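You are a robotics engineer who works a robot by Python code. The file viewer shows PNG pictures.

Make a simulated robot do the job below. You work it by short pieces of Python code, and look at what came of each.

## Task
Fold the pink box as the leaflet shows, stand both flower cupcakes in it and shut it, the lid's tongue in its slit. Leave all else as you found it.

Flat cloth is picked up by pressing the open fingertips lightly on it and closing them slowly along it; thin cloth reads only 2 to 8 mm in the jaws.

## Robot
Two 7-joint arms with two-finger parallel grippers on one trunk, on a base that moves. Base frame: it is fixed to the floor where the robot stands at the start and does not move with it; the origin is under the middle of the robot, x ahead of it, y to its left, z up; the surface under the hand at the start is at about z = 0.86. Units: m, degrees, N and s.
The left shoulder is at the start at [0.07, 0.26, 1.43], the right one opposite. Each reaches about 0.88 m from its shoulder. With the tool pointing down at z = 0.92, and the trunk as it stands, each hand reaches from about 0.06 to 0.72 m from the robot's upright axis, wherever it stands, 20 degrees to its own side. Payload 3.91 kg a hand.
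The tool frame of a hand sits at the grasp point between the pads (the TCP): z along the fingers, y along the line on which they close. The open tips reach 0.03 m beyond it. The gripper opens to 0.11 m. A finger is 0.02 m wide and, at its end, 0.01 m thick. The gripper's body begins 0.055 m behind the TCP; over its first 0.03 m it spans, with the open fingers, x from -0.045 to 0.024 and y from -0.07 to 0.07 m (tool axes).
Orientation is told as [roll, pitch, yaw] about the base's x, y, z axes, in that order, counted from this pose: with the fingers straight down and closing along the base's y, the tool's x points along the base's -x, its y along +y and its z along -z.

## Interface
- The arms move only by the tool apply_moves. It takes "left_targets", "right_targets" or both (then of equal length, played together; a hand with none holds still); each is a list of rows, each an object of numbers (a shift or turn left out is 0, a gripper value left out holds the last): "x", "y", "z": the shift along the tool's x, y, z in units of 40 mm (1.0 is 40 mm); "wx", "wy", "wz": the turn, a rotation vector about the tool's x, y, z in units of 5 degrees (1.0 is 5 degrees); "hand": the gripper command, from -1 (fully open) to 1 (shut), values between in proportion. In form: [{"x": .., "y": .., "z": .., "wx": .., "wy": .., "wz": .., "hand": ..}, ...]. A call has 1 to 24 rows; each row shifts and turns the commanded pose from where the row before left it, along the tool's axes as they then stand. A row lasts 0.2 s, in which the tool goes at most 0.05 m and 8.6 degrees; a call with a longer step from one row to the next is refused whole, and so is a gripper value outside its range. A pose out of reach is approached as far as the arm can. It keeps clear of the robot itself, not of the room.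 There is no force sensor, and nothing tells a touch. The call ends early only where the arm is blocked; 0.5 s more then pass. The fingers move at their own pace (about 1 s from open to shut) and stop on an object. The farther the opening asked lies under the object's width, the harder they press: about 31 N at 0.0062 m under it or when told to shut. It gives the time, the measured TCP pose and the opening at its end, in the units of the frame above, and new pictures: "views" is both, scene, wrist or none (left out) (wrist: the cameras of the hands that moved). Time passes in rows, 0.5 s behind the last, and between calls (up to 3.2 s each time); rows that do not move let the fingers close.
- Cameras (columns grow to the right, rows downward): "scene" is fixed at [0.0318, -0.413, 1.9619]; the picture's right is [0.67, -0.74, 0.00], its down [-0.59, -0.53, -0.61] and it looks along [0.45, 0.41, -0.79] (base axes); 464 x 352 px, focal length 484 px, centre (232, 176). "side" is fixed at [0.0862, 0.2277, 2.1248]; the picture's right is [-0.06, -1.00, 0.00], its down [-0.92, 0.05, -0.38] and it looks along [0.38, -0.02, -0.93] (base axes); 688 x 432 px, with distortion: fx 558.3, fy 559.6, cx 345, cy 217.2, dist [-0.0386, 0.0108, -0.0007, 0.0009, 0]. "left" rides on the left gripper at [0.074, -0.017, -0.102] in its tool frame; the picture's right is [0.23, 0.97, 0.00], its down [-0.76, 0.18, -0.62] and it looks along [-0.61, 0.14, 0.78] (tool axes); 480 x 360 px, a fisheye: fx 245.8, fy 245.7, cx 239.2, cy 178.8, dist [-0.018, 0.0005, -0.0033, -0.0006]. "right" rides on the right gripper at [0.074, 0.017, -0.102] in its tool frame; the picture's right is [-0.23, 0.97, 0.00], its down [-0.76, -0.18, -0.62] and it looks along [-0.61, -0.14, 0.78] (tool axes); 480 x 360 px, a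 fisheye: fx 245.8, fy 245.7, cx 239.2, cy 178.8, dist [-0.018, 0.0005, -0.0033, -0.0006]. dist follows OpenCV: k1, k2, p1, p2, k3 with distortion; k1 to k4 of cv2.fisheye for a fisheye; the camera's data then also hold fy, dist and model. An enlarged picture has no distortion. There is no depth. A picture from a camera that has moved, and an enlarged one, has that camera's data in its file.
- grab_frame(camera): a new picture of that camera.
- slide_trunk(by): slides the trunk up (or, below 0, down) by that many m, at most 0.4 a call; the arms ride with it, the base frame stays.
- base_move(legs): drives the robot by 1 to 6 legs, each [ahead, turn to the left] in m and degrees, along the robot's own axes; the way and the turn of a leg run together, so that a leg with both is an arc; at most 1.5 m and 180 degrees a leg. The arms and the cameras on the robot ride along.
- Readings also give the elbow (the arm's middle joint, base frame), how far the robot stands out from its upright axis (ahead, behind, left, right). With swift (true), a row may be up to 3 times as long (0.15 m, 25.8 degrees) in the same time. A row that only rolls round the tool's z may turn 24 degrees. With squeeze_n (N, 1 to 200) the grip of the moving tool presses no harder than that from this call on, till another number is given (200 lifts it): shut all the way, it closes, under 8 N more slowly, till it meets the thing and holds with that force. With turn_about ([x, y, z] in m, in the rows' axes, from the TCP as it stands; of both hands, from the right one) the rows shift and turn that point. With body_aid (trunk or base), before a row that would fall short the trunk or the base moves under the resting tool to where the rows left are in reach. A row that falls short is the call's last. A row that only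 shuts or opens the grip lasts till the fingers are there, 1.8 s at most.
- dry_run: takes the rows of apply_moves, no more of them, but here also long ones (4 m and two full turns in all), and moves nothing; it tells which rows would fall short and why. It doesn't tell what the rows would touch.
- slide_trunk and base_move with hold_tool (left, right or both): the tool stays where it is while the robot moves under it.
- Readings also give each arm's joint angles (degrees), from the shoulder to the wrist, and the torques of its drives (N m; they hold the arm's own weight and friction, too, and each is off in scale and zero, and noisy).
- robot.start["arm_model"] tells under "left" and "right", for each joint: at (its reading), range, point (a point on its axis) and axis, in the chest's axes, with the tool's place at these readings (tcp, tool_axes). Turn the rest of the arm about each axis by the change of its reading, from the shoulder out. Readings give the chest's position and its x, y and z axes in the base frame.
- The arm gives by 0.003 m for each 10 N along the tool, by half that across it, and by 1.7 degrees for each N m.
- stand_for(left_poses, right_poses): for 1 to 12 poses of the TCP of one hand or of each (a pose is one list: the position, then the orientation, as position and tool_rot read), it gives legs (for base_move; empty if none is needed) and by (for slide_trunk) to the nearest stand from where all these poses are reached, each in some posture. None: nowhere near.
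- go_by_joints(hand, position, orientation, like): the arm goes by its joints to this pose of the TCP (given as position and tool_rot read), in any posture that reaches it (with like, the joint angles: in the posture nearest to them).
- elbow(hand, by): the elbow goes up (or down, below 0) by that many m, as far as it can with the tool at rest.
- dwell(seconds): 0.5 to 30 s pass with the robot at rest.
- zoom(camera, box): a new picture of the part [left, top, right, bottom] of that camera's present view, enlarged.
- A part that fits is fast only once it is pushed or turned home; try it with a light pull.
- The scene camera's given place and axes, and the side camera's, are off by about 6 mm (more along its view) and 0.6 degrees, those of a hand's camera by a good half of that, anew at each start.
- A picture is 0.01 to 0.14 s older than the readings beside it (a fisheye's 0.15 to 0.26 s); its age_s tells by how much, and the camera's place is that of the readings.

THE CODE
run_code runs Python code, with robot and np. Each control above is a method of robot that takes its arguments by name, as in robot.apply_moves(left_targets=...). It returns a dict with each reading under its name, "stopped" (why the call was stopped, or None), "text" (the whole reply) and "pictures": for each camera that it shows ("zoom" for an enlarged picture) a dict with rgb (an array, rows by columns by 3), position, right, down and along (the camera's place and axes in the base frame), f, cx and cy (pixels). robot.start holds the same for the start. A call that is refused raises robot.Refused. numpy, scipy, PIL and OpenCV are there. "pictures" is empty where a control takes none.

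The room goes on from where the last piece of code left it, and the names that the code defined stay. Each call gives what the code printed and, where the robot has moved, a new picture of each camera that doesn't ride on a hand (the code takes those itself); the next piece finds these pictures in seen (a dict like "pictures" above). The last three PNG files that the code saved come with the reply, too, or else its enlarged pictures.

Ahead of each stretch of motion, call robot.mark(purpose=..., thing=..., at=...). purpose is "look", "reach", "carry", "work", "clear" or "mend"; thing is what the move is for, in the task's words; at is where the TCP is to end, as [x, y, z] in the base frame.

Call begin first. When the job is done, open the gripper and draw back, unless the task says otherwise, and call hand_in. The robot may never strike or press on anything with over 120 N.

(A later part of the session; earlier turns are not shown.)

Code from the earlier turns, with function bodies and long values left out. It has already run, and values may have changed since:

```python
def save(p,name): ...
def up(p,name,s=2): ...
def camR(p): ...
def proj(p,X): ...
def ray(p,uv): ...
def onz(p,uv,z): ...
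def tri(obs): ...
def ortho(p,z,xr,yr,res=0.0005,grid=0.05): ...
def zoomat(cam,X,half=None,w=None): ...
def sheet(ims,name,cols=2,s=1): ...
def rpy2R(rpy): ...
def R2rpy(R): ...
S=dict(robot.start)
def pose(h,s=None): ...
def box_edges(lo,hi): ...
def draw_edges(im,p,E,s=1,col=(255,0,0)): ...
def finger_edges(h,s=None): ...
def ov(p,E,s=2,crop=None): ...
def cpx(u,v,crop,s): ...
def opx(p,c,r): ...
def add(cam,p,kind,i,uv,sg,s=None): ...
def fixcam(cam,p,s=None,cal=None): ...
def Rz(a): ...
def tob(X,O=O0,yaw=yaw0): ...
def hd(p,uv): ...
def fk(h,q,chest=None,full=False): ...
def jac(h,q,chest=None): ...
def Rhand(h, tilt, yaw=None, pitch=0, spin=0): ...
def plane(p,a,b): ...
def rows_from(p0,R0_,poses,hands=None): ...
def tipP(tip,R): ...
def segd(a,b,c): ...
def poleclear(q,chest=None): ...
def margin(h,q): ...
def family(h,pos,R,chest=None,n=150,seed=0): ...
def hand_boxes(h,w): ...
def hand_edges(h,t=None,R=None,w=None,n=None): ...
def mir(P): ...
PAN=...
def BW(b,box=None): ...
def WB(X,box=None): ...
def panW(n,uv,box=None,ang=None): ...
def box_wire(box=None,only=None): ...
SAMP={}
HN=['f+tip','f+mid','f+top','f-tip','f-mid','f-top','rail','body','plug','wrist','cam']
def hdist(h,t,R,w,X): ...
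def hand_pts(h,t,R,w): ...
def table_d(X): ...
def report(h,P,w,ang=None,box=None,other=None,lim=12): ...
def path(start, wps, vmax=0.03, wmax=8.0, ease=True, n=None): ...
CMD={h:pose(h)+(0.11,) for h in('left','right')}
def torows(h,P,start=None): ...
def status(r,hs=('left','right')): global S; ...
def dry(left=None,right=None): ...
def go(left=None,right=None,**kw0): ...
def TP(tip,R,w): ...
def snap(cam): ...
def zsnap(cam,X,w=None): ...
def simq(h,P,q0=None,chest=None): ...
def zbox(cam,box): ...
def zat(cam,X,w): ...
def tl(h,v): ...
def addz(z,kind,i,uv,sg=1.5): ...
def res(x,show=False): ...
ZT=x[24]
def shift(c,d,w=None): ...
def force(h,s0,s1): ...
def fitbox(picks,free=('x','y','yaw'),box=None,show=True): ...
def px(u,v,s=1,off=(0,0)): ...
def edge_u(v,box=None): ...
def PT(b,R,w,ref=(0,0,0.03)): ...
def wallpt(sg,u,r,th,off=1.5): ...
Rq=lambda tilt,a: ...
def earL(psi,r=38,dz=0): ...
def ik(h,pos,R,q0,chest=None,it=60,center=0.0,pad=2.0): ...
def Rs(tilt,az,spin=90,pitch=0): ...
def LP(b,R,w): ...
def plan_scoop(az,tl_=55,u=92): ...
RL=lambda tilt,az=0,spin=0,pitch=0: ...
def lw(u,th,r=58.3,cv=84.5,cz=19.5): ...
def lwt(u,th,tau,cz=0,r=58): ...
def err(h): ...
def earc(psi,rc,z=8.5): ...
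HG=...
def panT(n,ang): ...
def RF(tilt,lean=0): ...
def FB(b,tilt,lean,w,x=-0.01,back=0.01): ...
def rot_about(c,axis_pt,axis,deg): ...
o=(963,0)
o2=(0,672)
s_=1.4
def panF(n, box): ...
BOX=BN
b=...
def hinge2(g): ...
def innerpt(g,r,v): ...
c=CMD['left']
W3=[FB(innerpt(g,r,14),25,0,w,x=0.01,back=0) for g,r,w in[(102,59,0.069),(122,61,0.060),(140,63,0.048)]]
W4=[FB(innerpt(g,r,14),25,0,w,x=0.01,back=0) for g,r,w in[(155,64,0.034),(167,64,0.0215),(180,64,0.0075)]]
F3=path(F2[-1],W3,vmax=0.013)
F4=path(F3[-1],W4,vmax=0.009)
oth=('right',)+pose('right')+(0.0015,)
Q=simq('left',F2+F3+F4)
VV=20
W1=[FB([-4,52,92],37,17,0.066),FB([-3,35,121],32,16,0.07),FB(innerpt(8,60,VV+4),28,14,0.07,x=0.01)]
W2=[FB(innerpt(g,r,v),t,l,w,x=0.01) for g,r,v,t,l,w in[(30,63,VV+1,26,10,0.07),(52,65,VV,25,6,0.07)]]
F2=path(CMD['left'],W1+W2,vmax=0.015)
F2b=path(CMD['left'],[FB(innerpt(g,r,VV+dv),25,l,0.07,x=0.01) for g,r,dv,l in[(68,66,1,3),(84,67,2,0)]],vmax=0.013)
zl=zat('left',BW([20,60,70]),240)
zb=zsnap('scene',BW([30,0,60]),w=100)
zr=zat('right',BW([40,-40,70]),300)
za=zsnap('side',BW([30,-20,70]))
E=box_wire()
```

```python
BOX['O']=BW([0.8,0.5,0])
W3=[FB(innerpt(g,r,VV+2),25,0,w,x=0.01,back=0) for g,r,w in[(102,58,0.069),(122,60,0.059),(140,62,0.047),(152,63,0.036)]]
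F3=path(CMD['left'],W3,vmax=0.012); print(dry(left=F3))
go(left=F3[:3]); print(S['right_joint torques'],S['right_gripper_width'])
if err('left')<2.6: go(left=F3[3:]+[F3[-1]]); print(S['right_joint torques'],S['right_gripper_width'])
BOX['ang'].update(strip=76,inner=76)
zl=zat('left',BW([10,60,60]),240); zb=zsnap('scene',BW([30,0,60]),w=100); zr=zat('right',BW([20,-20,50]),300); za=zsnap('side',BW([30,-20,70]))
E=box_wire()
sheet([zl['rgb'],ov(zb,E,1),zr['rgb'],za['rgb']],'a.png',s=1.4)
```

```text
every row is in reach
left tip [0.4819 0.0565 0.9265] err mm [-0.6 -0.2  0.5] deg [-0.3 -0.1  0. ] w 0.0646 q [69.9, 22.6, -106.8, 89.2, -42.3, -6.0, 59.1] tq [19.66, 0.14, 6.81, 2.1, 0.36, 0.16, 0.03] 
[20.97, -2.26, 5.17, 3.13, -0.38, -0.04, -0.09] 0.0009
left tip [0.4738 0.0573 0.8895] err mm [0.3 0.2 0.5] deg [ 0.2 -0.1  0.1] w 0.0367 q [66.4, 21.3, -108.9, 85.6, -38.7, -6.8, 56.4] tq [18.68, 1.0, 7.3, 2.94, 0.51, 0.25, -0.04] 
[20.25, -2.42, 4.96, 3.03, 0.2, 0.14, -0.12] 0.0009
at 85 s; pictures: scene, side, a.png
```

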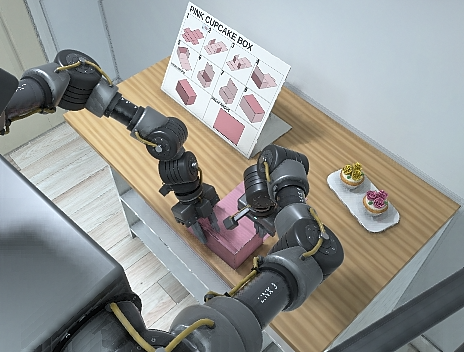

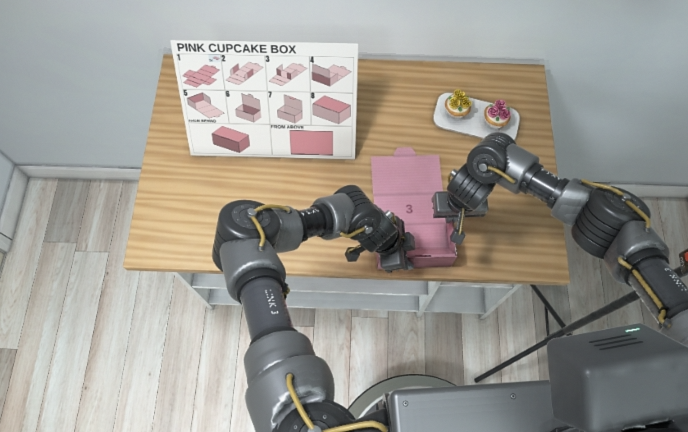

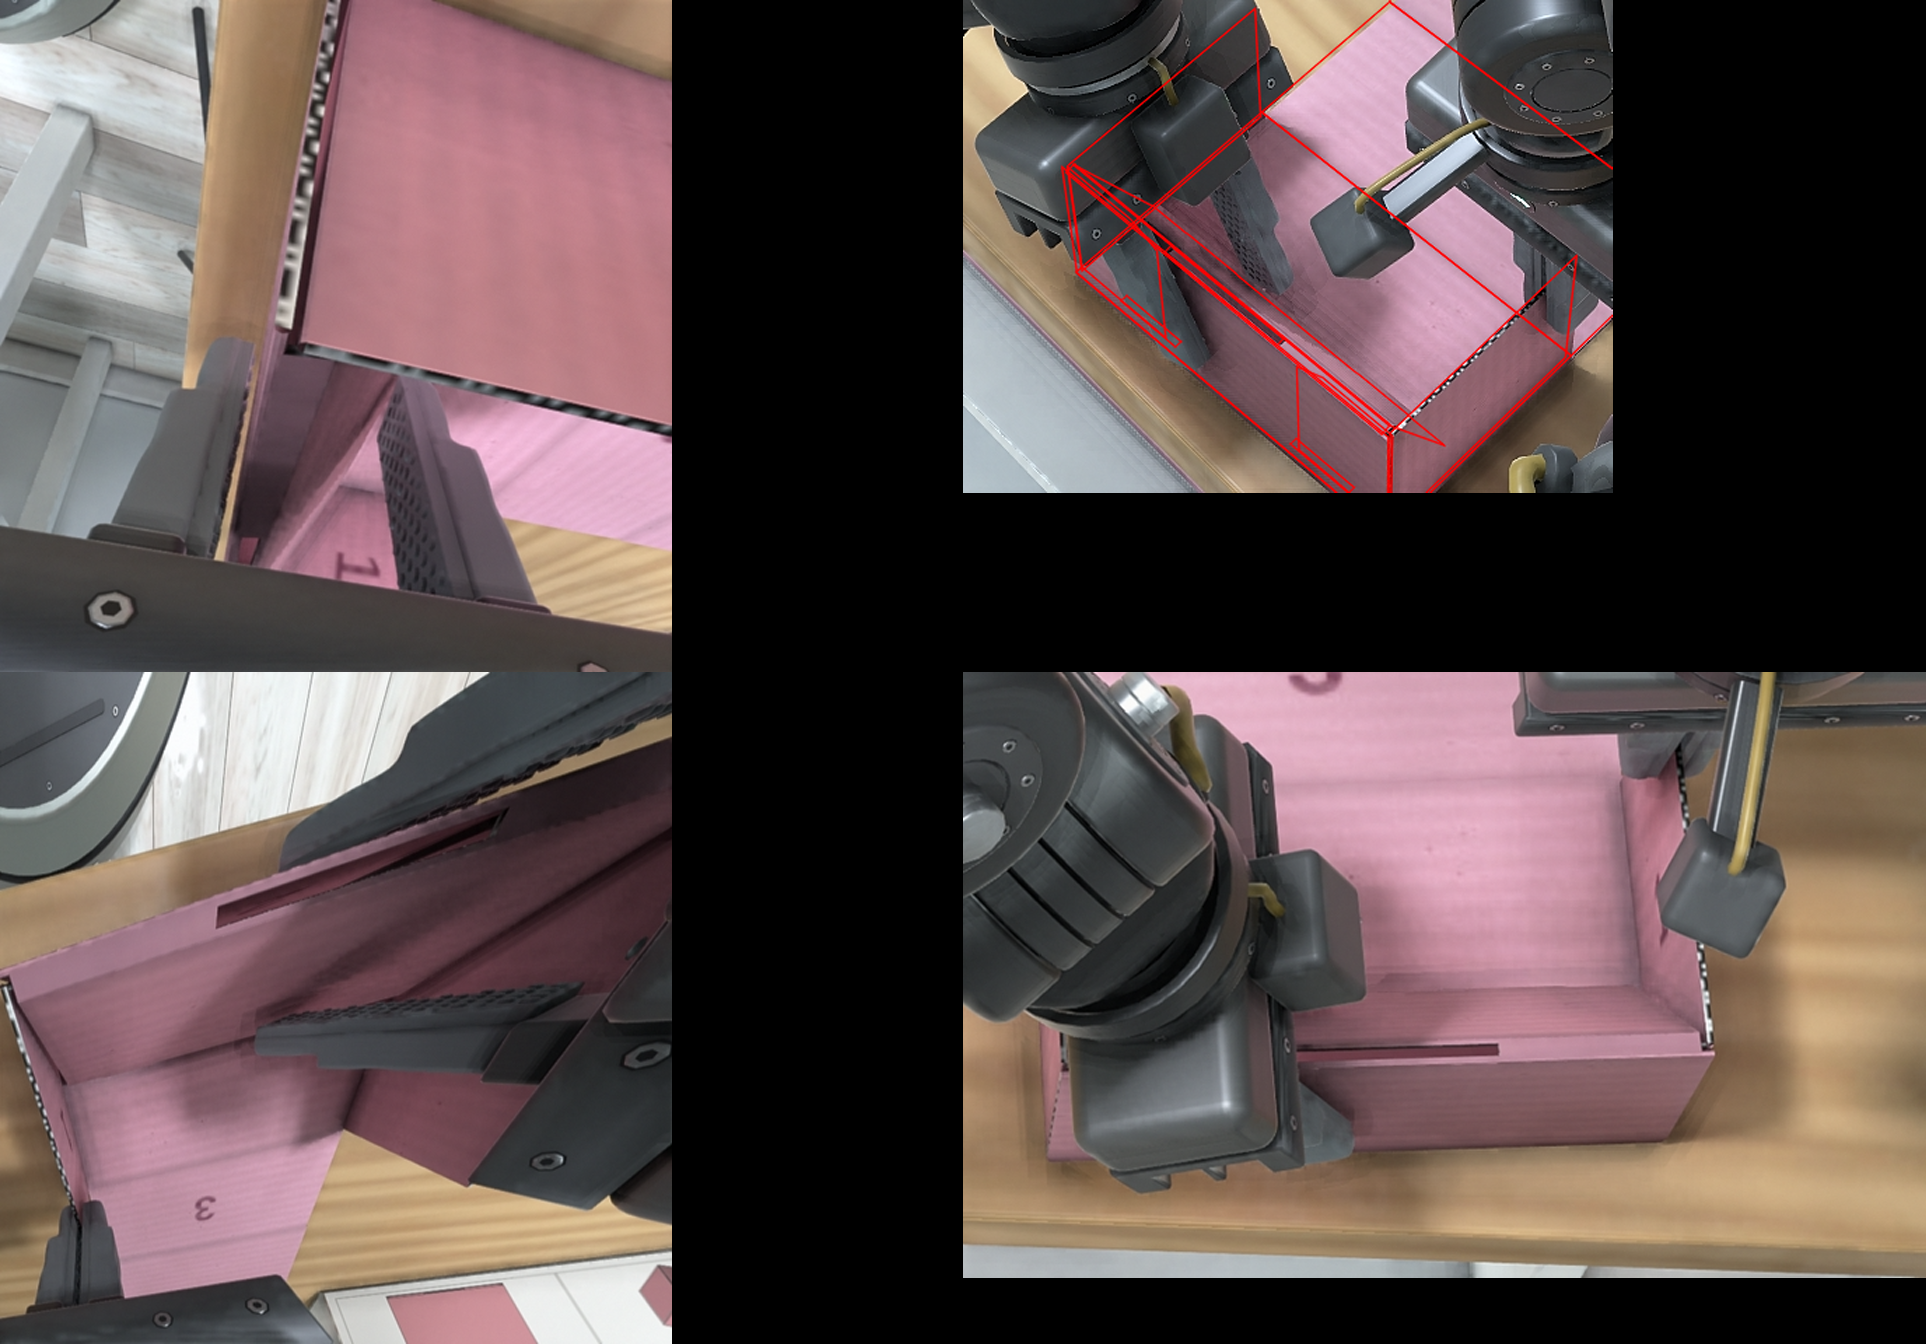

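```python
W4=[FB(innerpt(g,r,VV+1),25,0,w,x=0.01,back=0) for g,r,w in[(165,63.5,0.0235),(174,64,0.0135)]]+[FB([3.3,VV+1,13.3],25,0,0.0055,x=0.01,back=0)]
F4=path(CMD['left'],W4,vmax=0.008)
go(left=F4+[F4[-1]]*2,squeeze_n=14); print(S['right_joint torques'],S['right_gripper_width'])
BOX['ang'].update(strip=90,inner=90)
zr=zat('right',BW([5,-45,20]),200); z1=zat('right',BW([3,-48,0]),70); zl=zat('left',BW([5,85,75]),110); za=zsnap('side',BW([10,-40,50]),w=70)
sheet([zr['rgb'],z1['rgb'],zl['rgb'],za['rgb']],'a.png',s=1.4)
```

```text
left tip [0.46   0.0543 0.881 ] err mm [ 0.5 -1.9  1.8] deg [-0.3 -0.7  0.3] w 0.0154 q [64.7, 22.1, -109.0, 87.3, -37.1, -9.4, 55.6] tq [16.9, 0.63, 5.08, 1.47, -0.45, 0.53, 0.03] 
[21.54, -1.97, 6.02, 3.34, 0.55, -0.36, 0.22] 0.0009
at 87 s; pictures: scene, side, a.png
```

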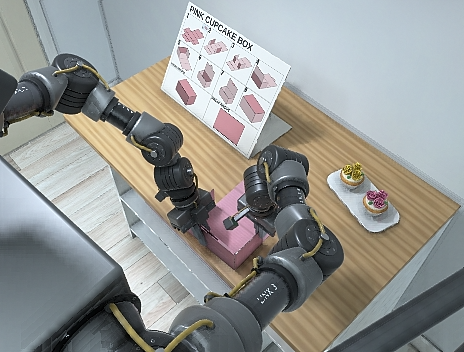

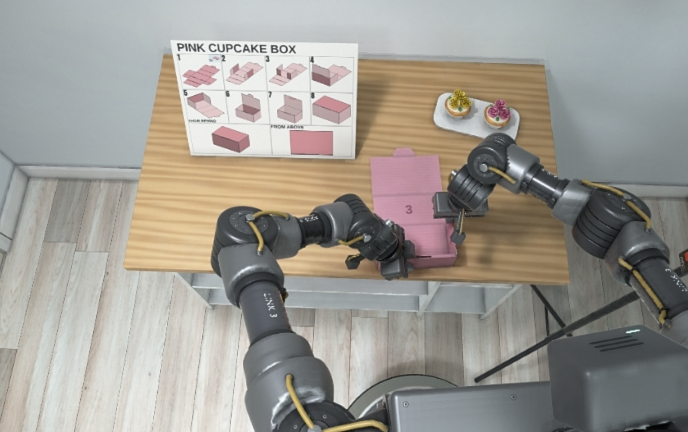

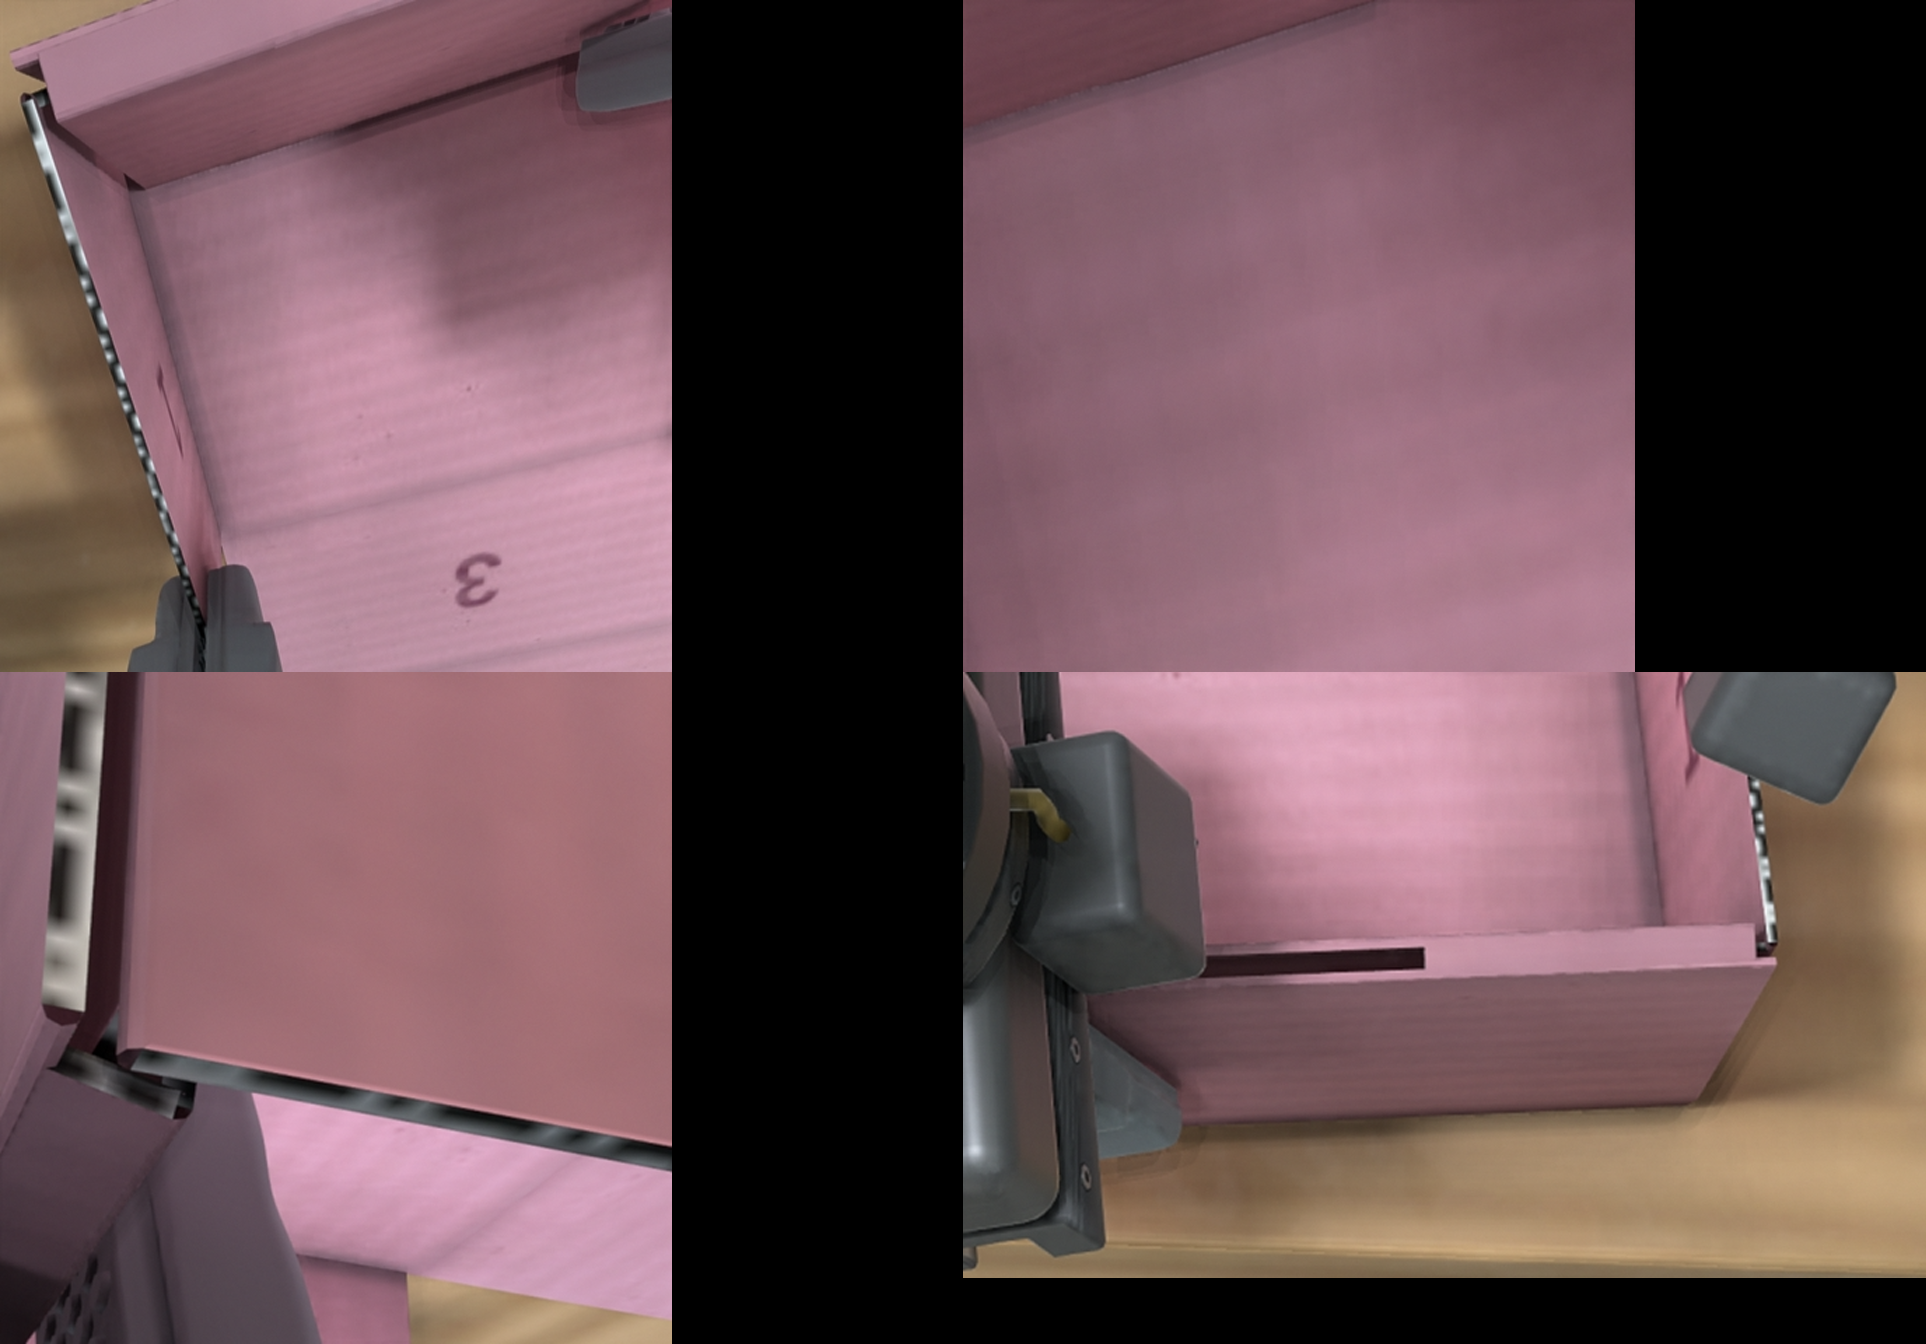

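```python
import inspect
def look4(name='a.png'):
    X=BW((0.002,0.0,0.04))
    a=zsnap('side',X,160); b=zsnap('scene',X,120); c=snap('left'); d=snap('right')
    sheet([a['rgb'],b['rgb'],c['rgb'],d['rgb']],name,2)
    return a,b,c,d
L4=look4()
print([x['rgb'].shape for x in L4])
zr=zat('right',BW((0.004,0.02,0.005)),120); zl=zat('left',BW((0.0,0.02,0.04)),240)
sheet([zr['rgb'],zl['rgb']],'b.png',2,1.5)
```

```text
[(433, 688, 3), (352, 464, 3), (360, 480, 3), (360, 480, 3)]
at 87 s; pictures: a.png, b.png
```

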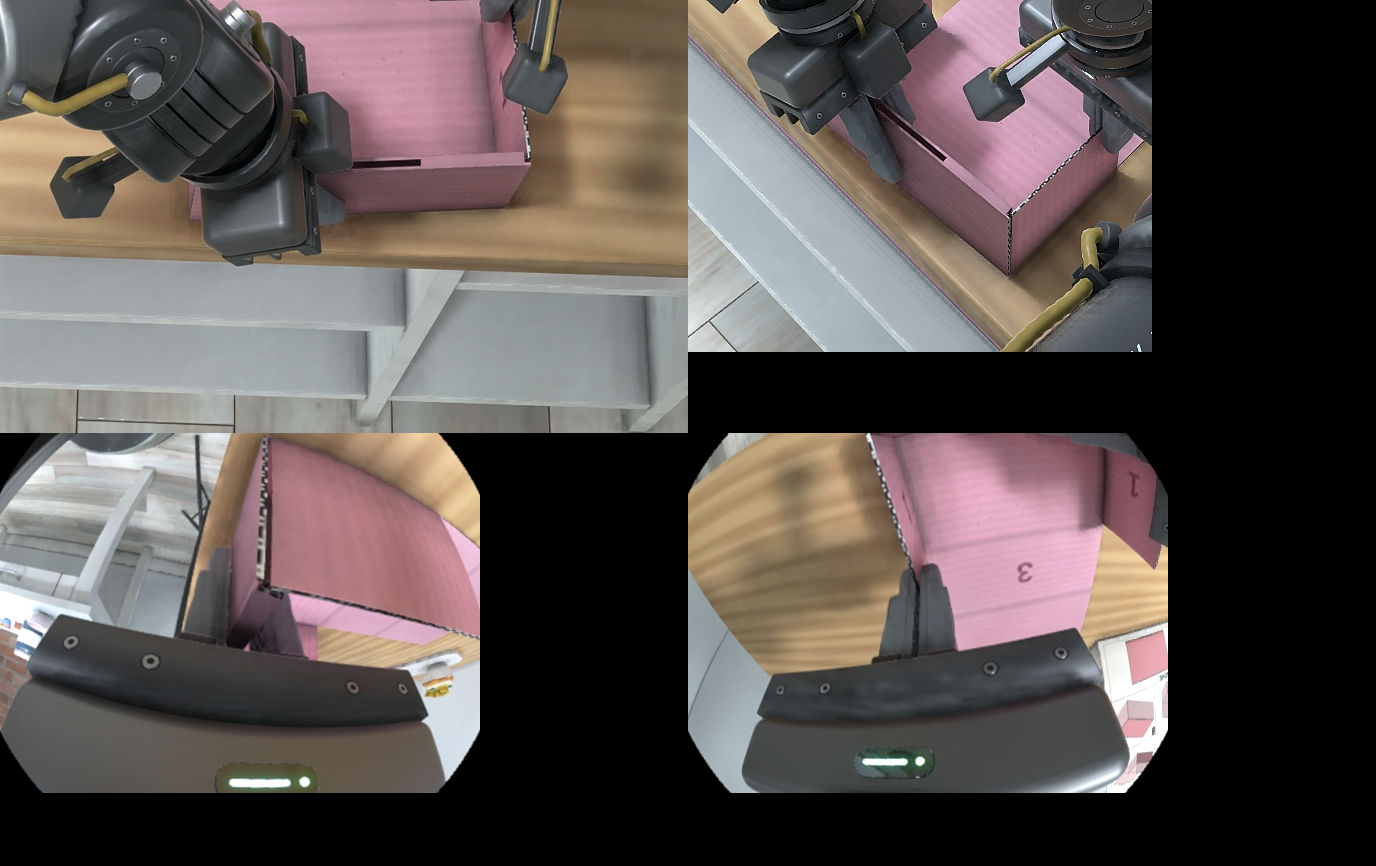

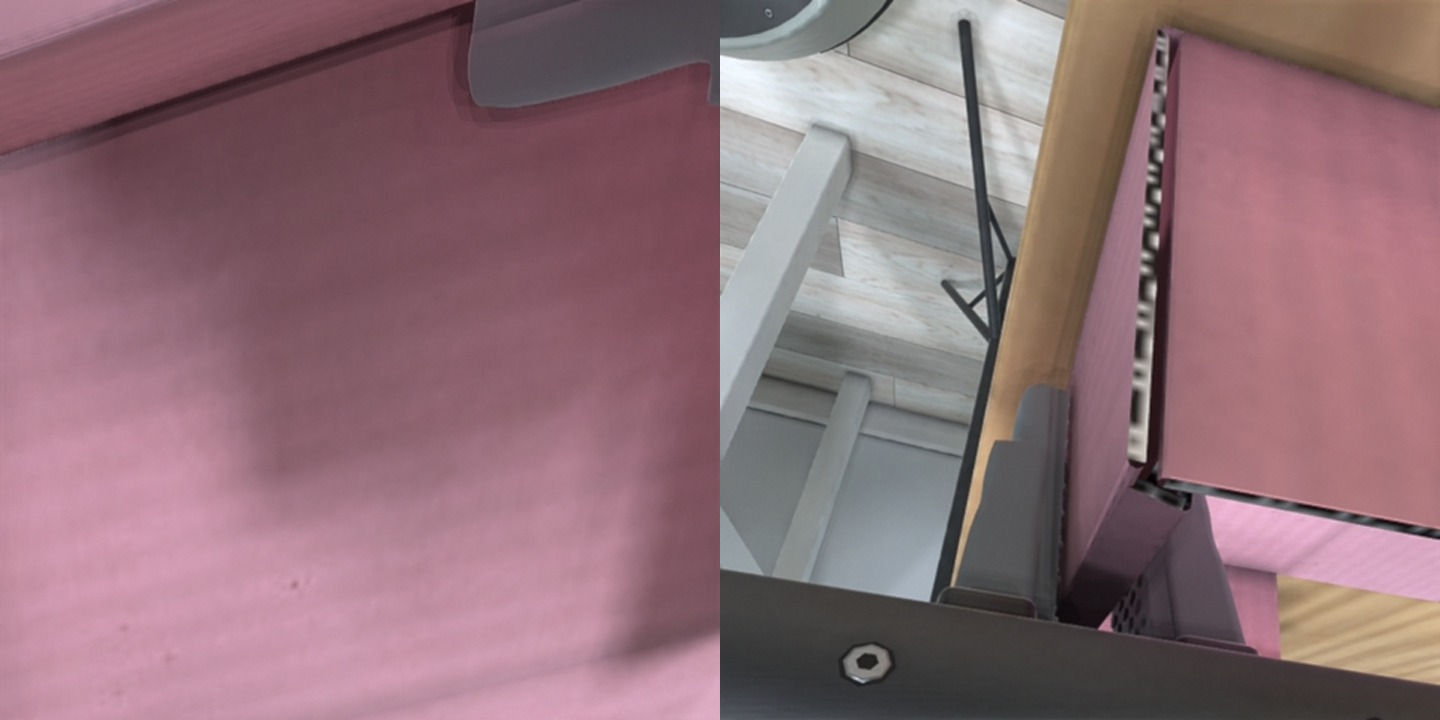

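```python
print(PAN); print(HG)
pr=snap('right')
z1=zbox('right',[190,0,430,120]); z2=zbox('right',[300,0,420,90])
sheet([z1['rgb'],z2['rgb']],'a.png',2,1.5)
for h in('left','right'):
    t,R=pose(h); print(h,WB(t+0.03*R[:,2])*1000)
t,R=pose('left'); w=S['left_gripper_width']
for sx in(-1,1):
  for sy in (-1,1): print(sx,sy,np.round(WB(t+R@np.array([sx*.01,sy*w/2,.03]))*1000,1))
```

```text
{'base': (None, None, None, [(-1.8, -86.9), (107, -86.9), (107, 86.9), (-1.8, 86.9)]), 'sL': ('base', (0, 86.9), (1, 0), [(0.3, 86.9), (105, 86.9), (105, 164.4), (0.3, 164.4)]), 'sR': ('base', (0, -86.9), (-1, 0), [(0.3, -86.9), (105, -86.9), (105, -164.4), (0.3, -164.4)]), 'eL': ('sL', (0, 0), (0, 1), [(0, 88.7), (0, 162.2), (-35.4, 162.2), (-49, 154.2), (-49, 88.7)]), 'eR': ('sR', (0, 0), (0, 1), [(0, -88.7), (0, -162.2), (-35.4, -162.2), (-49, -154.2), (-49, -88.7)]), 'front': ('base', (-1.8, 0), (0, 1), [(-1.8, -86.9), (-1.8, 86.9), (-80.3, 86.9), (-80.3, -86.9)]), 'strip': ('front', (-80.3, 0), (0, 1), [(-80.3, -84.2), (-80.3, 84.2), (-85, 84.2), (-85, -84.2)]), 'inner': ('strip', (-85, 0), (0, 1), [(-85, -84.2), (-85, 84.2), (-161.5, 80.8), (-161.5, 63.2), (-163.7, 61.2), (-163.7, 34.3), (-161.5, 32.6), (-161.5, -32.6), (-163.7, -34.3), (-163.7, -61.2), (-161.5, -63.2), (-161.5, -80.8)]), 'back': ('base', (107, 0), (0, -1), [(107, -86.9), (186.9, -86.9), (186.9, 86.9), (107, 86.9)]), 'lid': ('back', (186.9, 0), (0, -1), [(186.9, -87.1), (295, -87.1), (295, 87.1), (186.9, 87.1)]), 'tongue': ('lid', (295, 0), (0, -1), [(295, -28), (303, -28), (319, -18), (319, 18), (303, 28), (295, 28)])}
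{'sL': (0, 86.4), 'sR': (0, -86.4), 'eL': (0.15, 0), 'eR': (0.15, 0), 'front': (-2.2, 0), 'strip': (-80.2, 0), 'inner': (-85.15, 0), 'back': (107.2, 0), 'lid': (186.9, 0), 'tongue': (295, 0)}
left [ 1558.1896  9874.7841 19414.4062]
right [ 94823.462  -88051.0315  54136.2558]
-1 -1 [-6142.2   789.  23590.8]
-1 1 [ 9256.3   878.9 23785.2]
1 -1 [-6139.9 18870.6 15043.6]
1 1 [ 9258.6 18960.6 15238. ]
at 87 s; pictures: a.png
```

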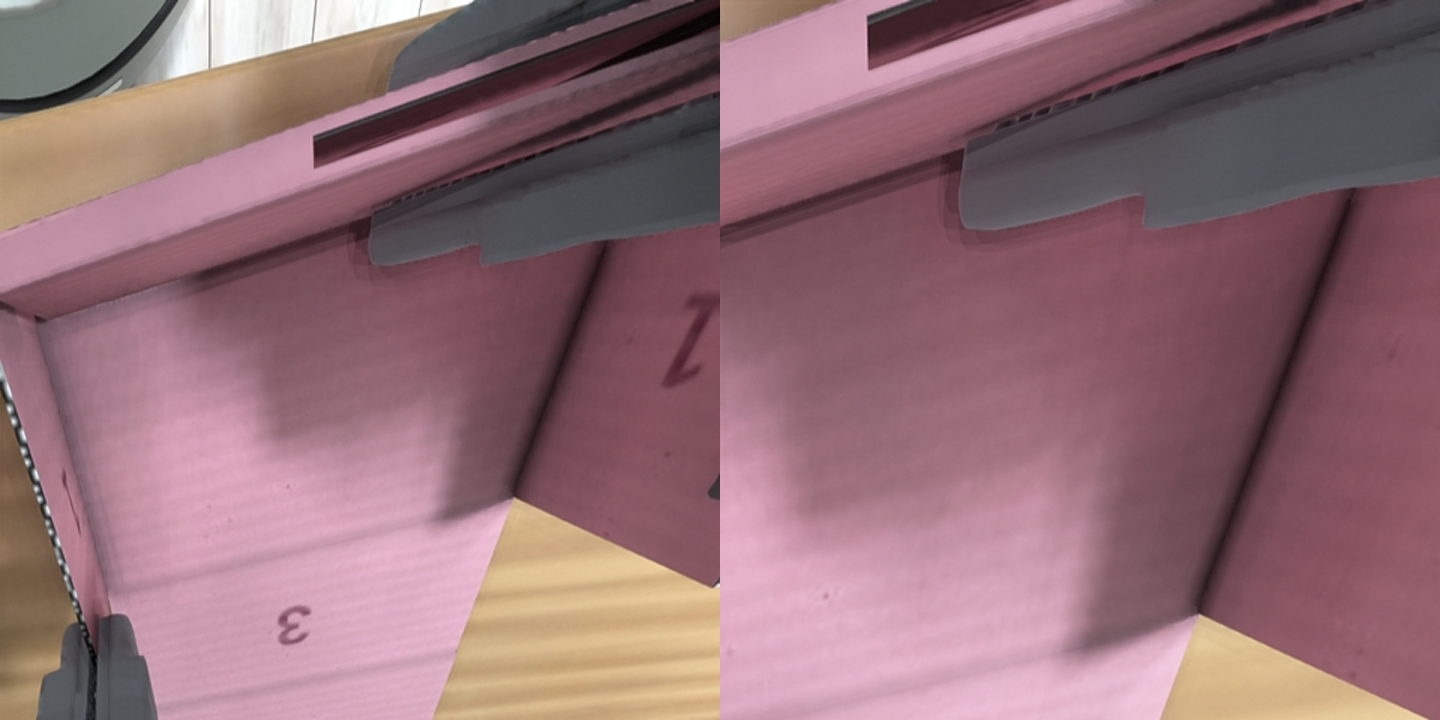

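```python
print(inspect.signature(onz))
z3=zbox('right',[190,20,280,87.5]); z4=zbox('right',[250,0,340,67.5])
print(z3['rgb'].shape)
E=box_wire(BOX)
sheet([ov(z3,E,1),ov(z4,E,1),z3['rgb'],z4['rgb']],'a.png',2,1.5)
for uv in [(40,322),(80,310),(140,294),(195,278),(370,225)]:
    print(uv,np.round(WB(onz(z1,np.array(uv)/1.5,ZT)),1))
for uv in [(512,497),(120,597),(606,243)]:
    print(uv,np.round(WB(onz(z1,np.array(uv)/1.5,ZT)),1))
```

```text
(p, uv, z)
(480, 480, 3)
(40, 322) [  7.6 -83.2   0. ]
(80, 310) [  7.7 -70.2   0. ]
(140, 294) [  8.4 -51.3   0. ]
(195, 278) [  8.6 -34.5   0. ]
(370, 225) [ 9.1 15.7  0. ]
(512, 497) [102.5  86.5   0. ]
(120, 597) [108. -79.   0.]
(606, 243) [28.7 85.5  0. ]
at 87 s; pictures: a.png
```

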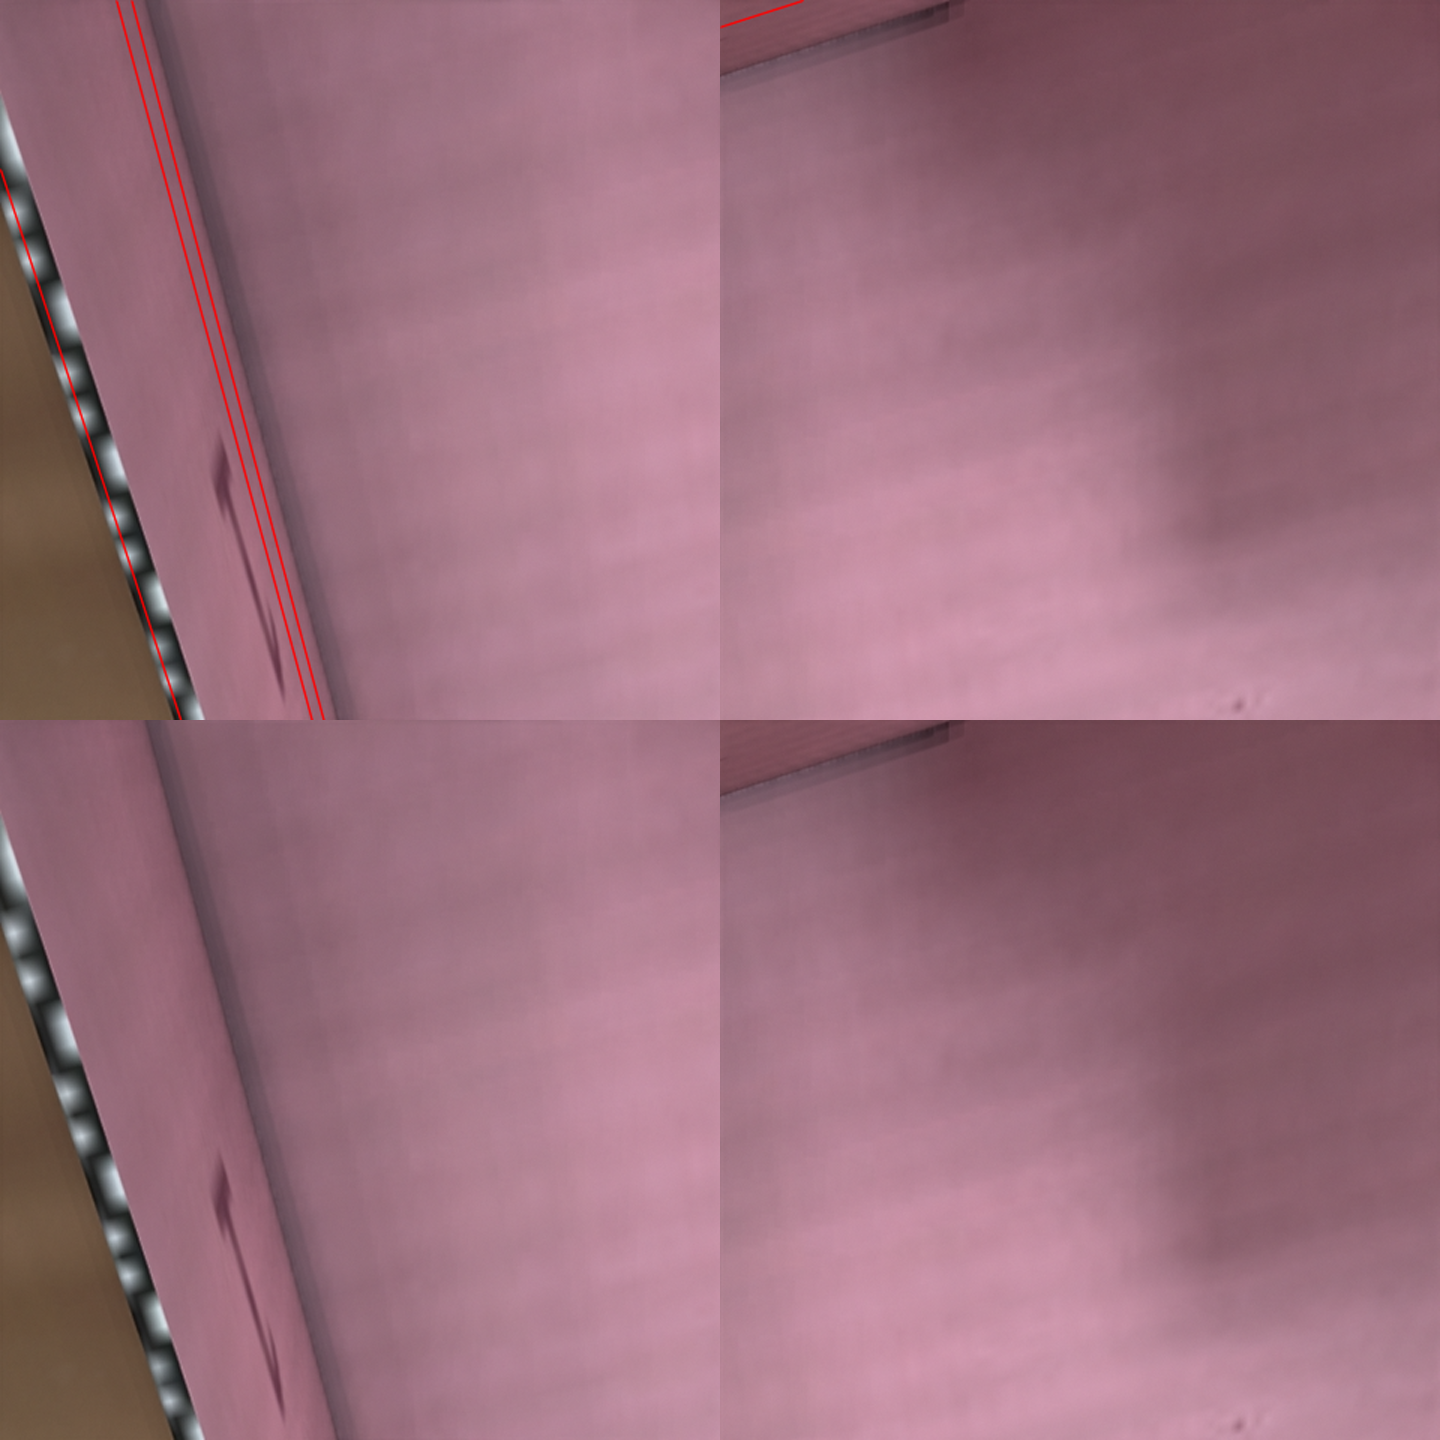

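```python
c=CMD['left']
robot.mark(purpose='work',thing='inner front wall of the pink box',at=[float(v) for v in c[0]])
S0=S
go(left=[shift(c,(0,0,0),0.0),shift(c,(0,0,0),0.0)],squeeze_n=28)
def lookfront(name='a.png'):
    z1=zbox('right',[190,0,430,120]); zl=zat('left',BW((0.0,20,40)),240)
    a=zsnap('side',BW((0,-30,60)),110); b=zsnap('scene',BW((0,-10,50)),90)
    sheet([z1['rgb'],zl['rgb'],a['rgb'],b['rgb']],name,2,1.2)
    return z1,zl,a,b
LF=lookfront()
```

```text
left tip [0.4584 0.057  0.8808] err mm [-0.8  0.7  1.7] deg [-0.1 -0.2  0.1] w 0.0066 q [64.7, 22.0, -108.9, 87.1, -37.6, -8.8, 55.8] tq [18.26, 0.87, 4.58, 1.28, 0.2, -0.25, -0.04]
at 88 s; pictures: scene, side, a.png
```

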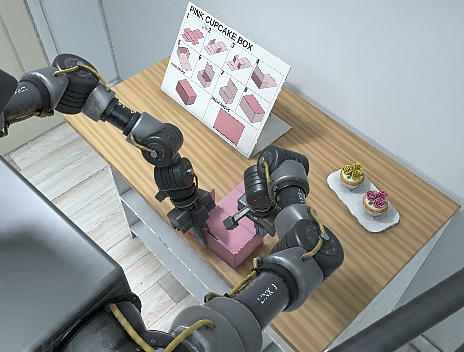

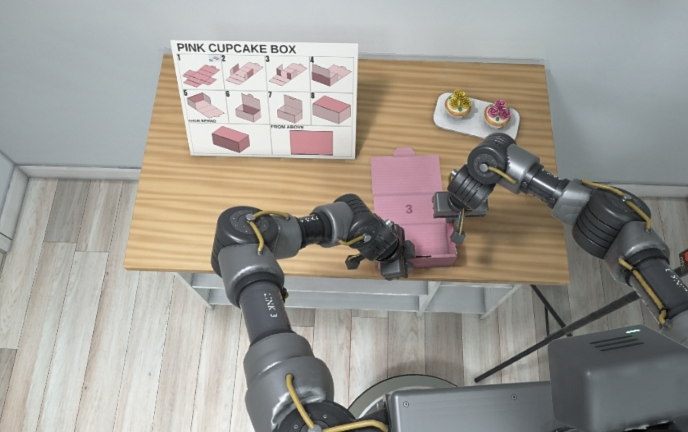

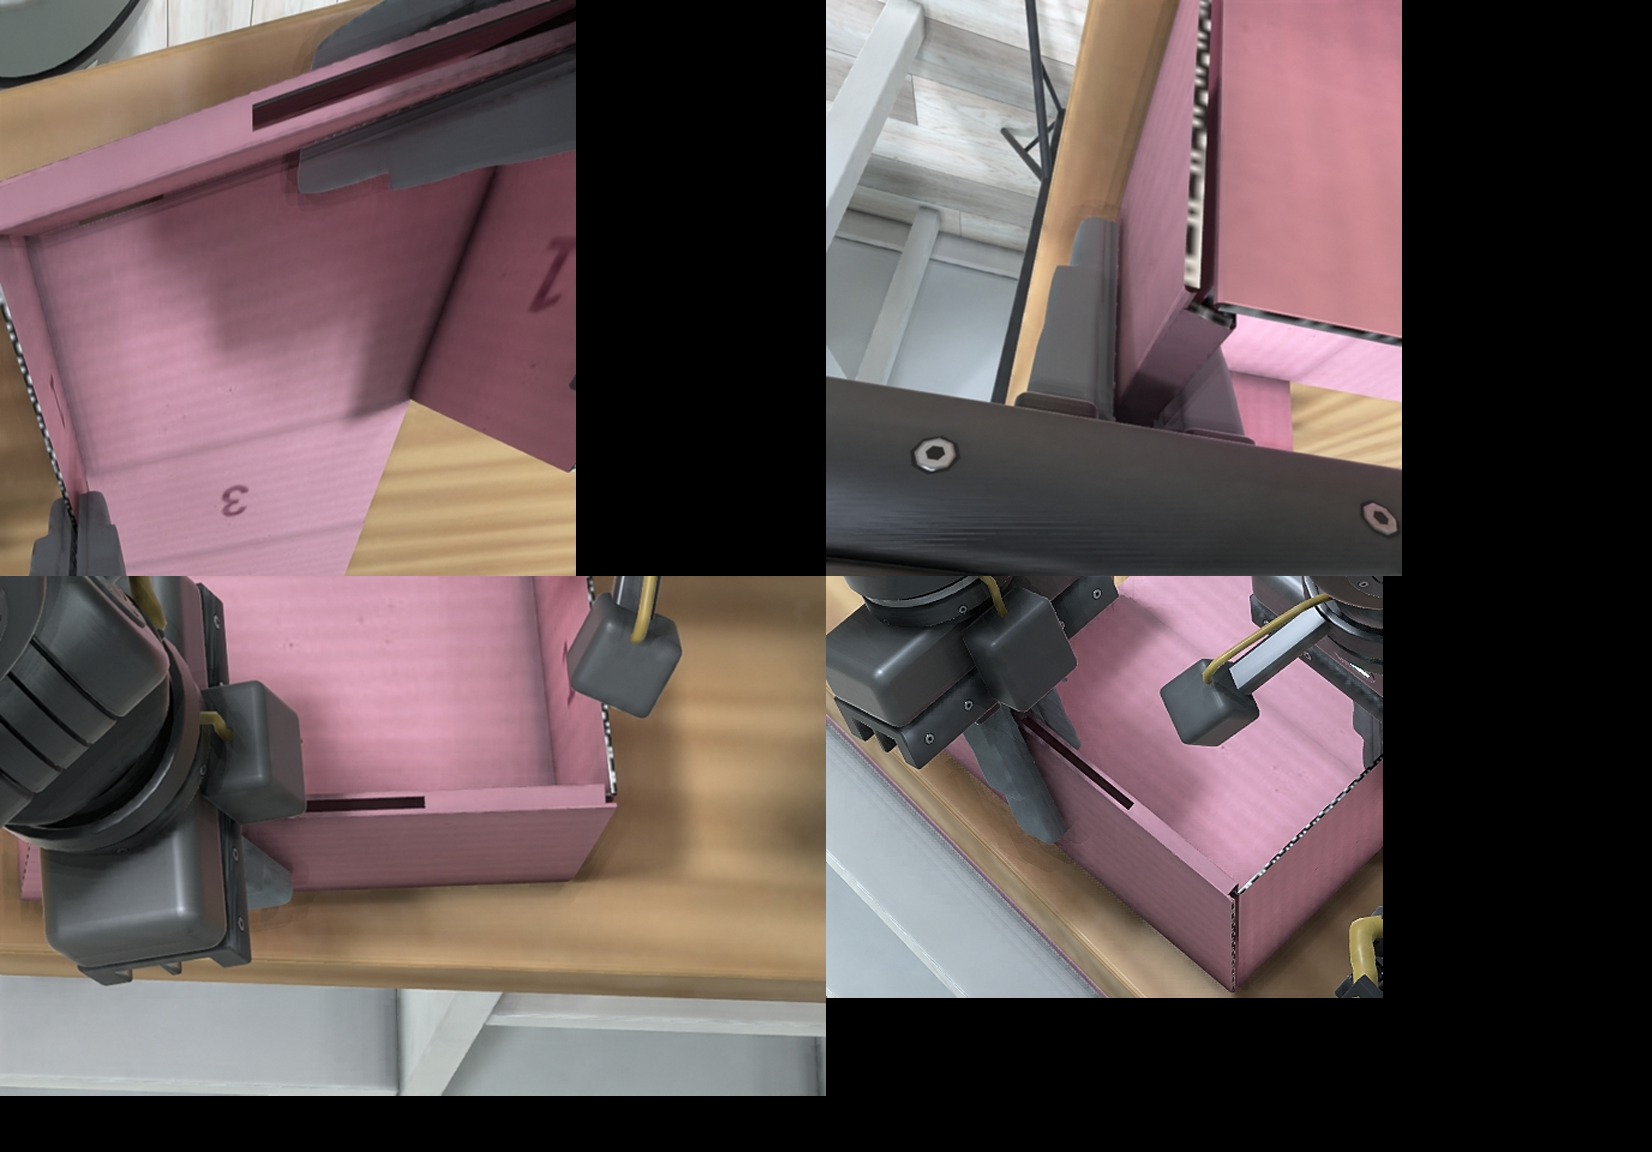

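```python
print(S['text'])
z1=zat('right',BW((3,-48,0)),40); 
zl=zat('left',BW((0.3,84,78)),40)
zl2=zat('left',BW((-2,86,0)),60)
b=zsnap('scene',BW((0,-84,78)),40)
sheet([z1['rgb'],zl['rgb'],zl2['rgb'],b['rgb']],'a.png',2,1.5)
```

```text
clock: 87.8
left_position: [0.4586, 0.0697, 0.908]
left_tool_rot: [0.2, -25.1, -91.4]
left_gripper_width: 0.0066
left_joint angles: [64.7, 22.0, -108.9, 87.1, -37.6, -8.8, 55.8]
left_joint torques: [18.26, 0.87, 4.58, 1.28, 0.2, -0.25, -0.04]
left_elbow: [0.3913, 0.3766, 1.2653]
right_position: [0.5496, -0.045, 0.9449]
right_tool_rot: [0.5, -4.8, -1.5]
right_gripper_width: 0.0009
right_joint angles: [59.9, 2.0, -76.5, 56.4, -77.6, -34.5, 137.7]
right_joint torques: [19.86, -2.93, 4.95, 4.06, -0.18, 0.16, 0.11]
right_elbow: [0.4021, -0.2424, 1.2465]
left joints allow a turn about the tool's z of: [240.0, -140.0]
trunk travel left (down, up): [-0.94, 0.0]
robot x, y, heading: [-0.0015, 0.0023, -0.2]
stands out: [0.625, 0.284, 0.452, 0.324]
chest position: [-0.0001, 0.0005, 1.4294]
chest axes: [[1.0, -0.0001, 0.0004], [0.0001, 1.0, 0.0002], [-0.0004, -0.0002, 1.0]]
at 88 s; pictures: a.png
```

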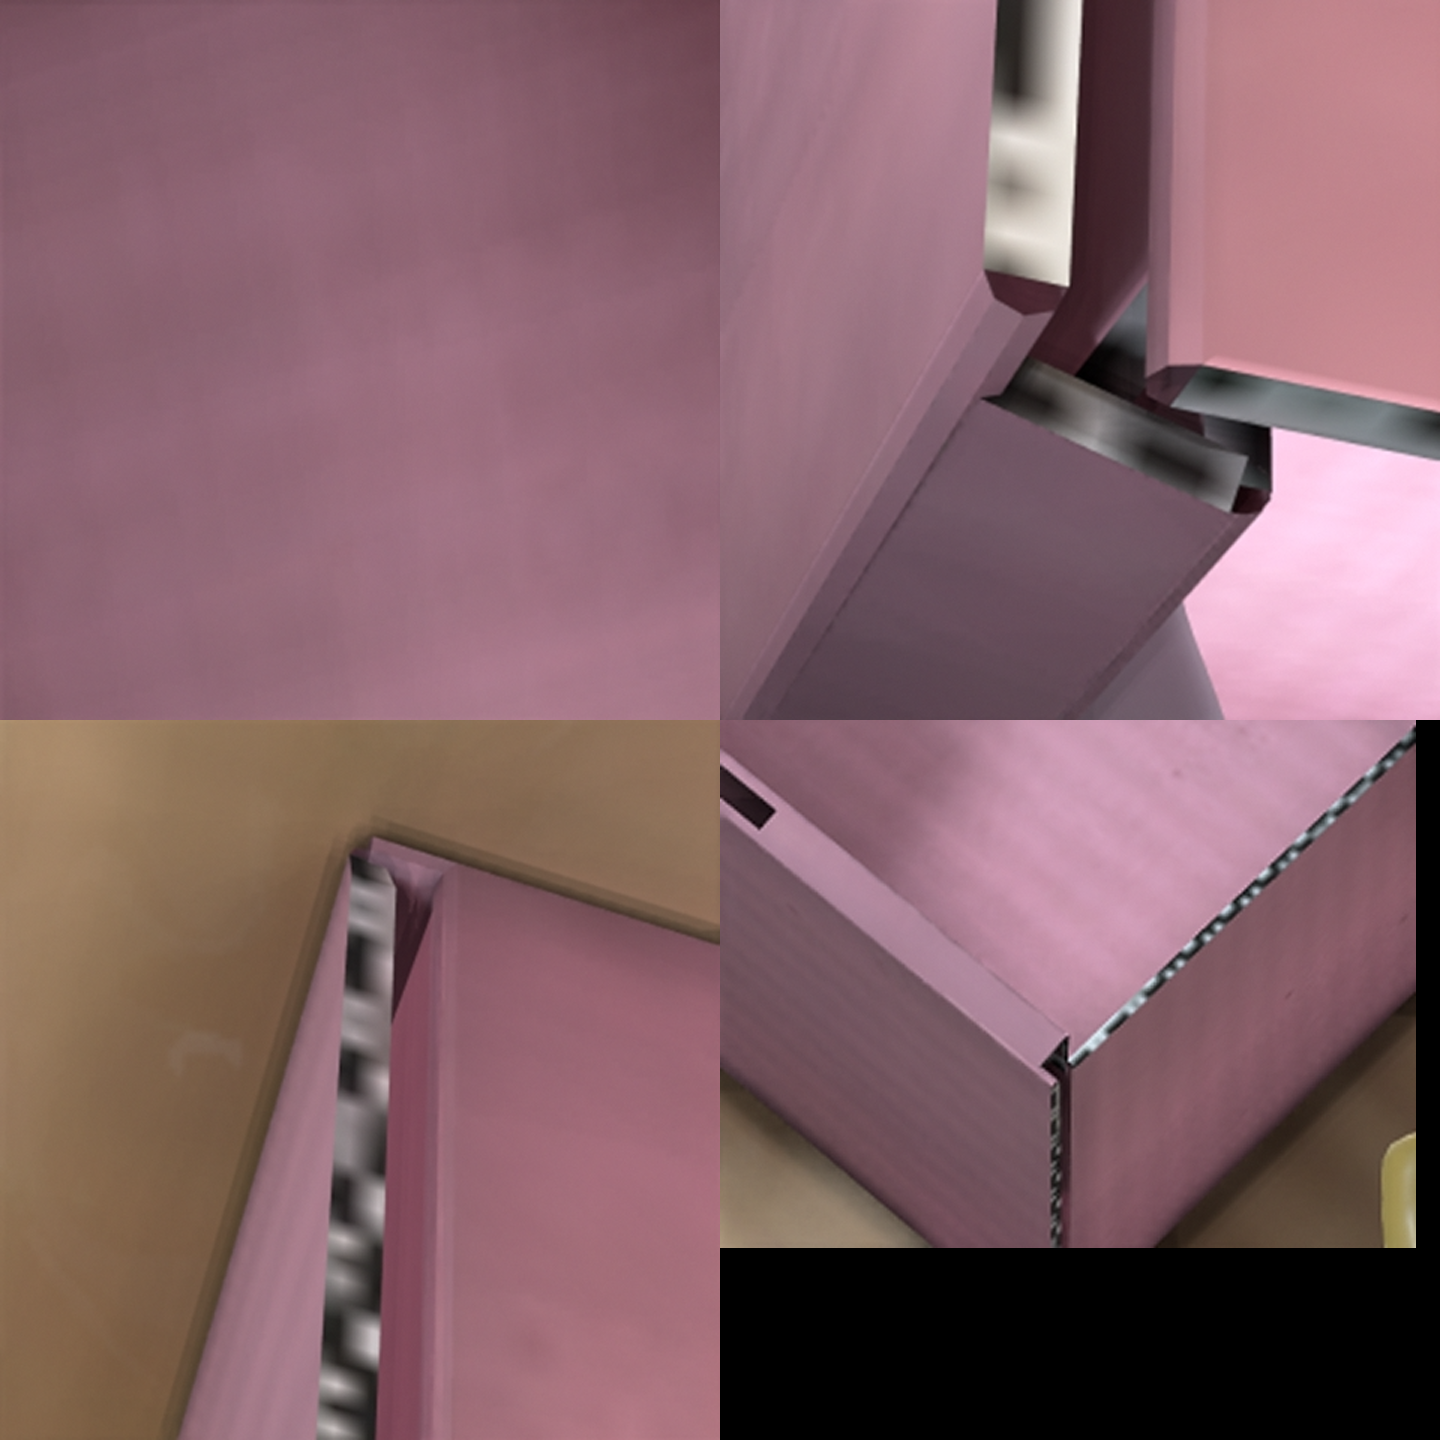

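```python
c=CMD['left']; print(WB(c[0]+0.03*c[1][:,2]))
c2=shift(c,(0,0,-0.011))
robot.mark(purpose='work',thing='inner front wall of the pink box: press its top down',at=[float(v) for v in c2[0]])
S0=S
go(left=[c]+path(c,[c2],vmax=0.003)+[c2],squeeze_n=7)
print('tip',WB(pose('left')[0]+0.03*pose('left')[1][:,2]),'F',force('left',S0,S))
def lookfront(name='a.png'):
    z1=zbox('right',[190,0,430,120]); zl=zat('left',BW((0.3,84,78)),50)
    a=zsnap('side',BW((0,-30,60)),110); b=zsnap('scene',BW((0,-84,78)),40)
    sheet([z1['rgb'],zl['rgb'],a['rgb'],b['rgb']],name,2,1.2)
    return z1,zl,a,b
LF=lookfront()
```

```text
[ 0.55   11.9369 17.5262]
left tip [0.4576 0.0569 0.8735] err mm [-1.5  0.6  5.4] deg [-0.  -0.1 -0.1] w 0.0073 q [64.0, 21.5, -109.1, 85.6, -37.1, -8.5, 54.8] tq [14.47, 0.45, 4.46, 0.51, 0.1, -0.3, 0.03] 
tip [-0.8906 12.4664 11.945 ] F [-0.8249  3.2545  8.6048]
at 89 s; pictures: scene, side, a.png
```

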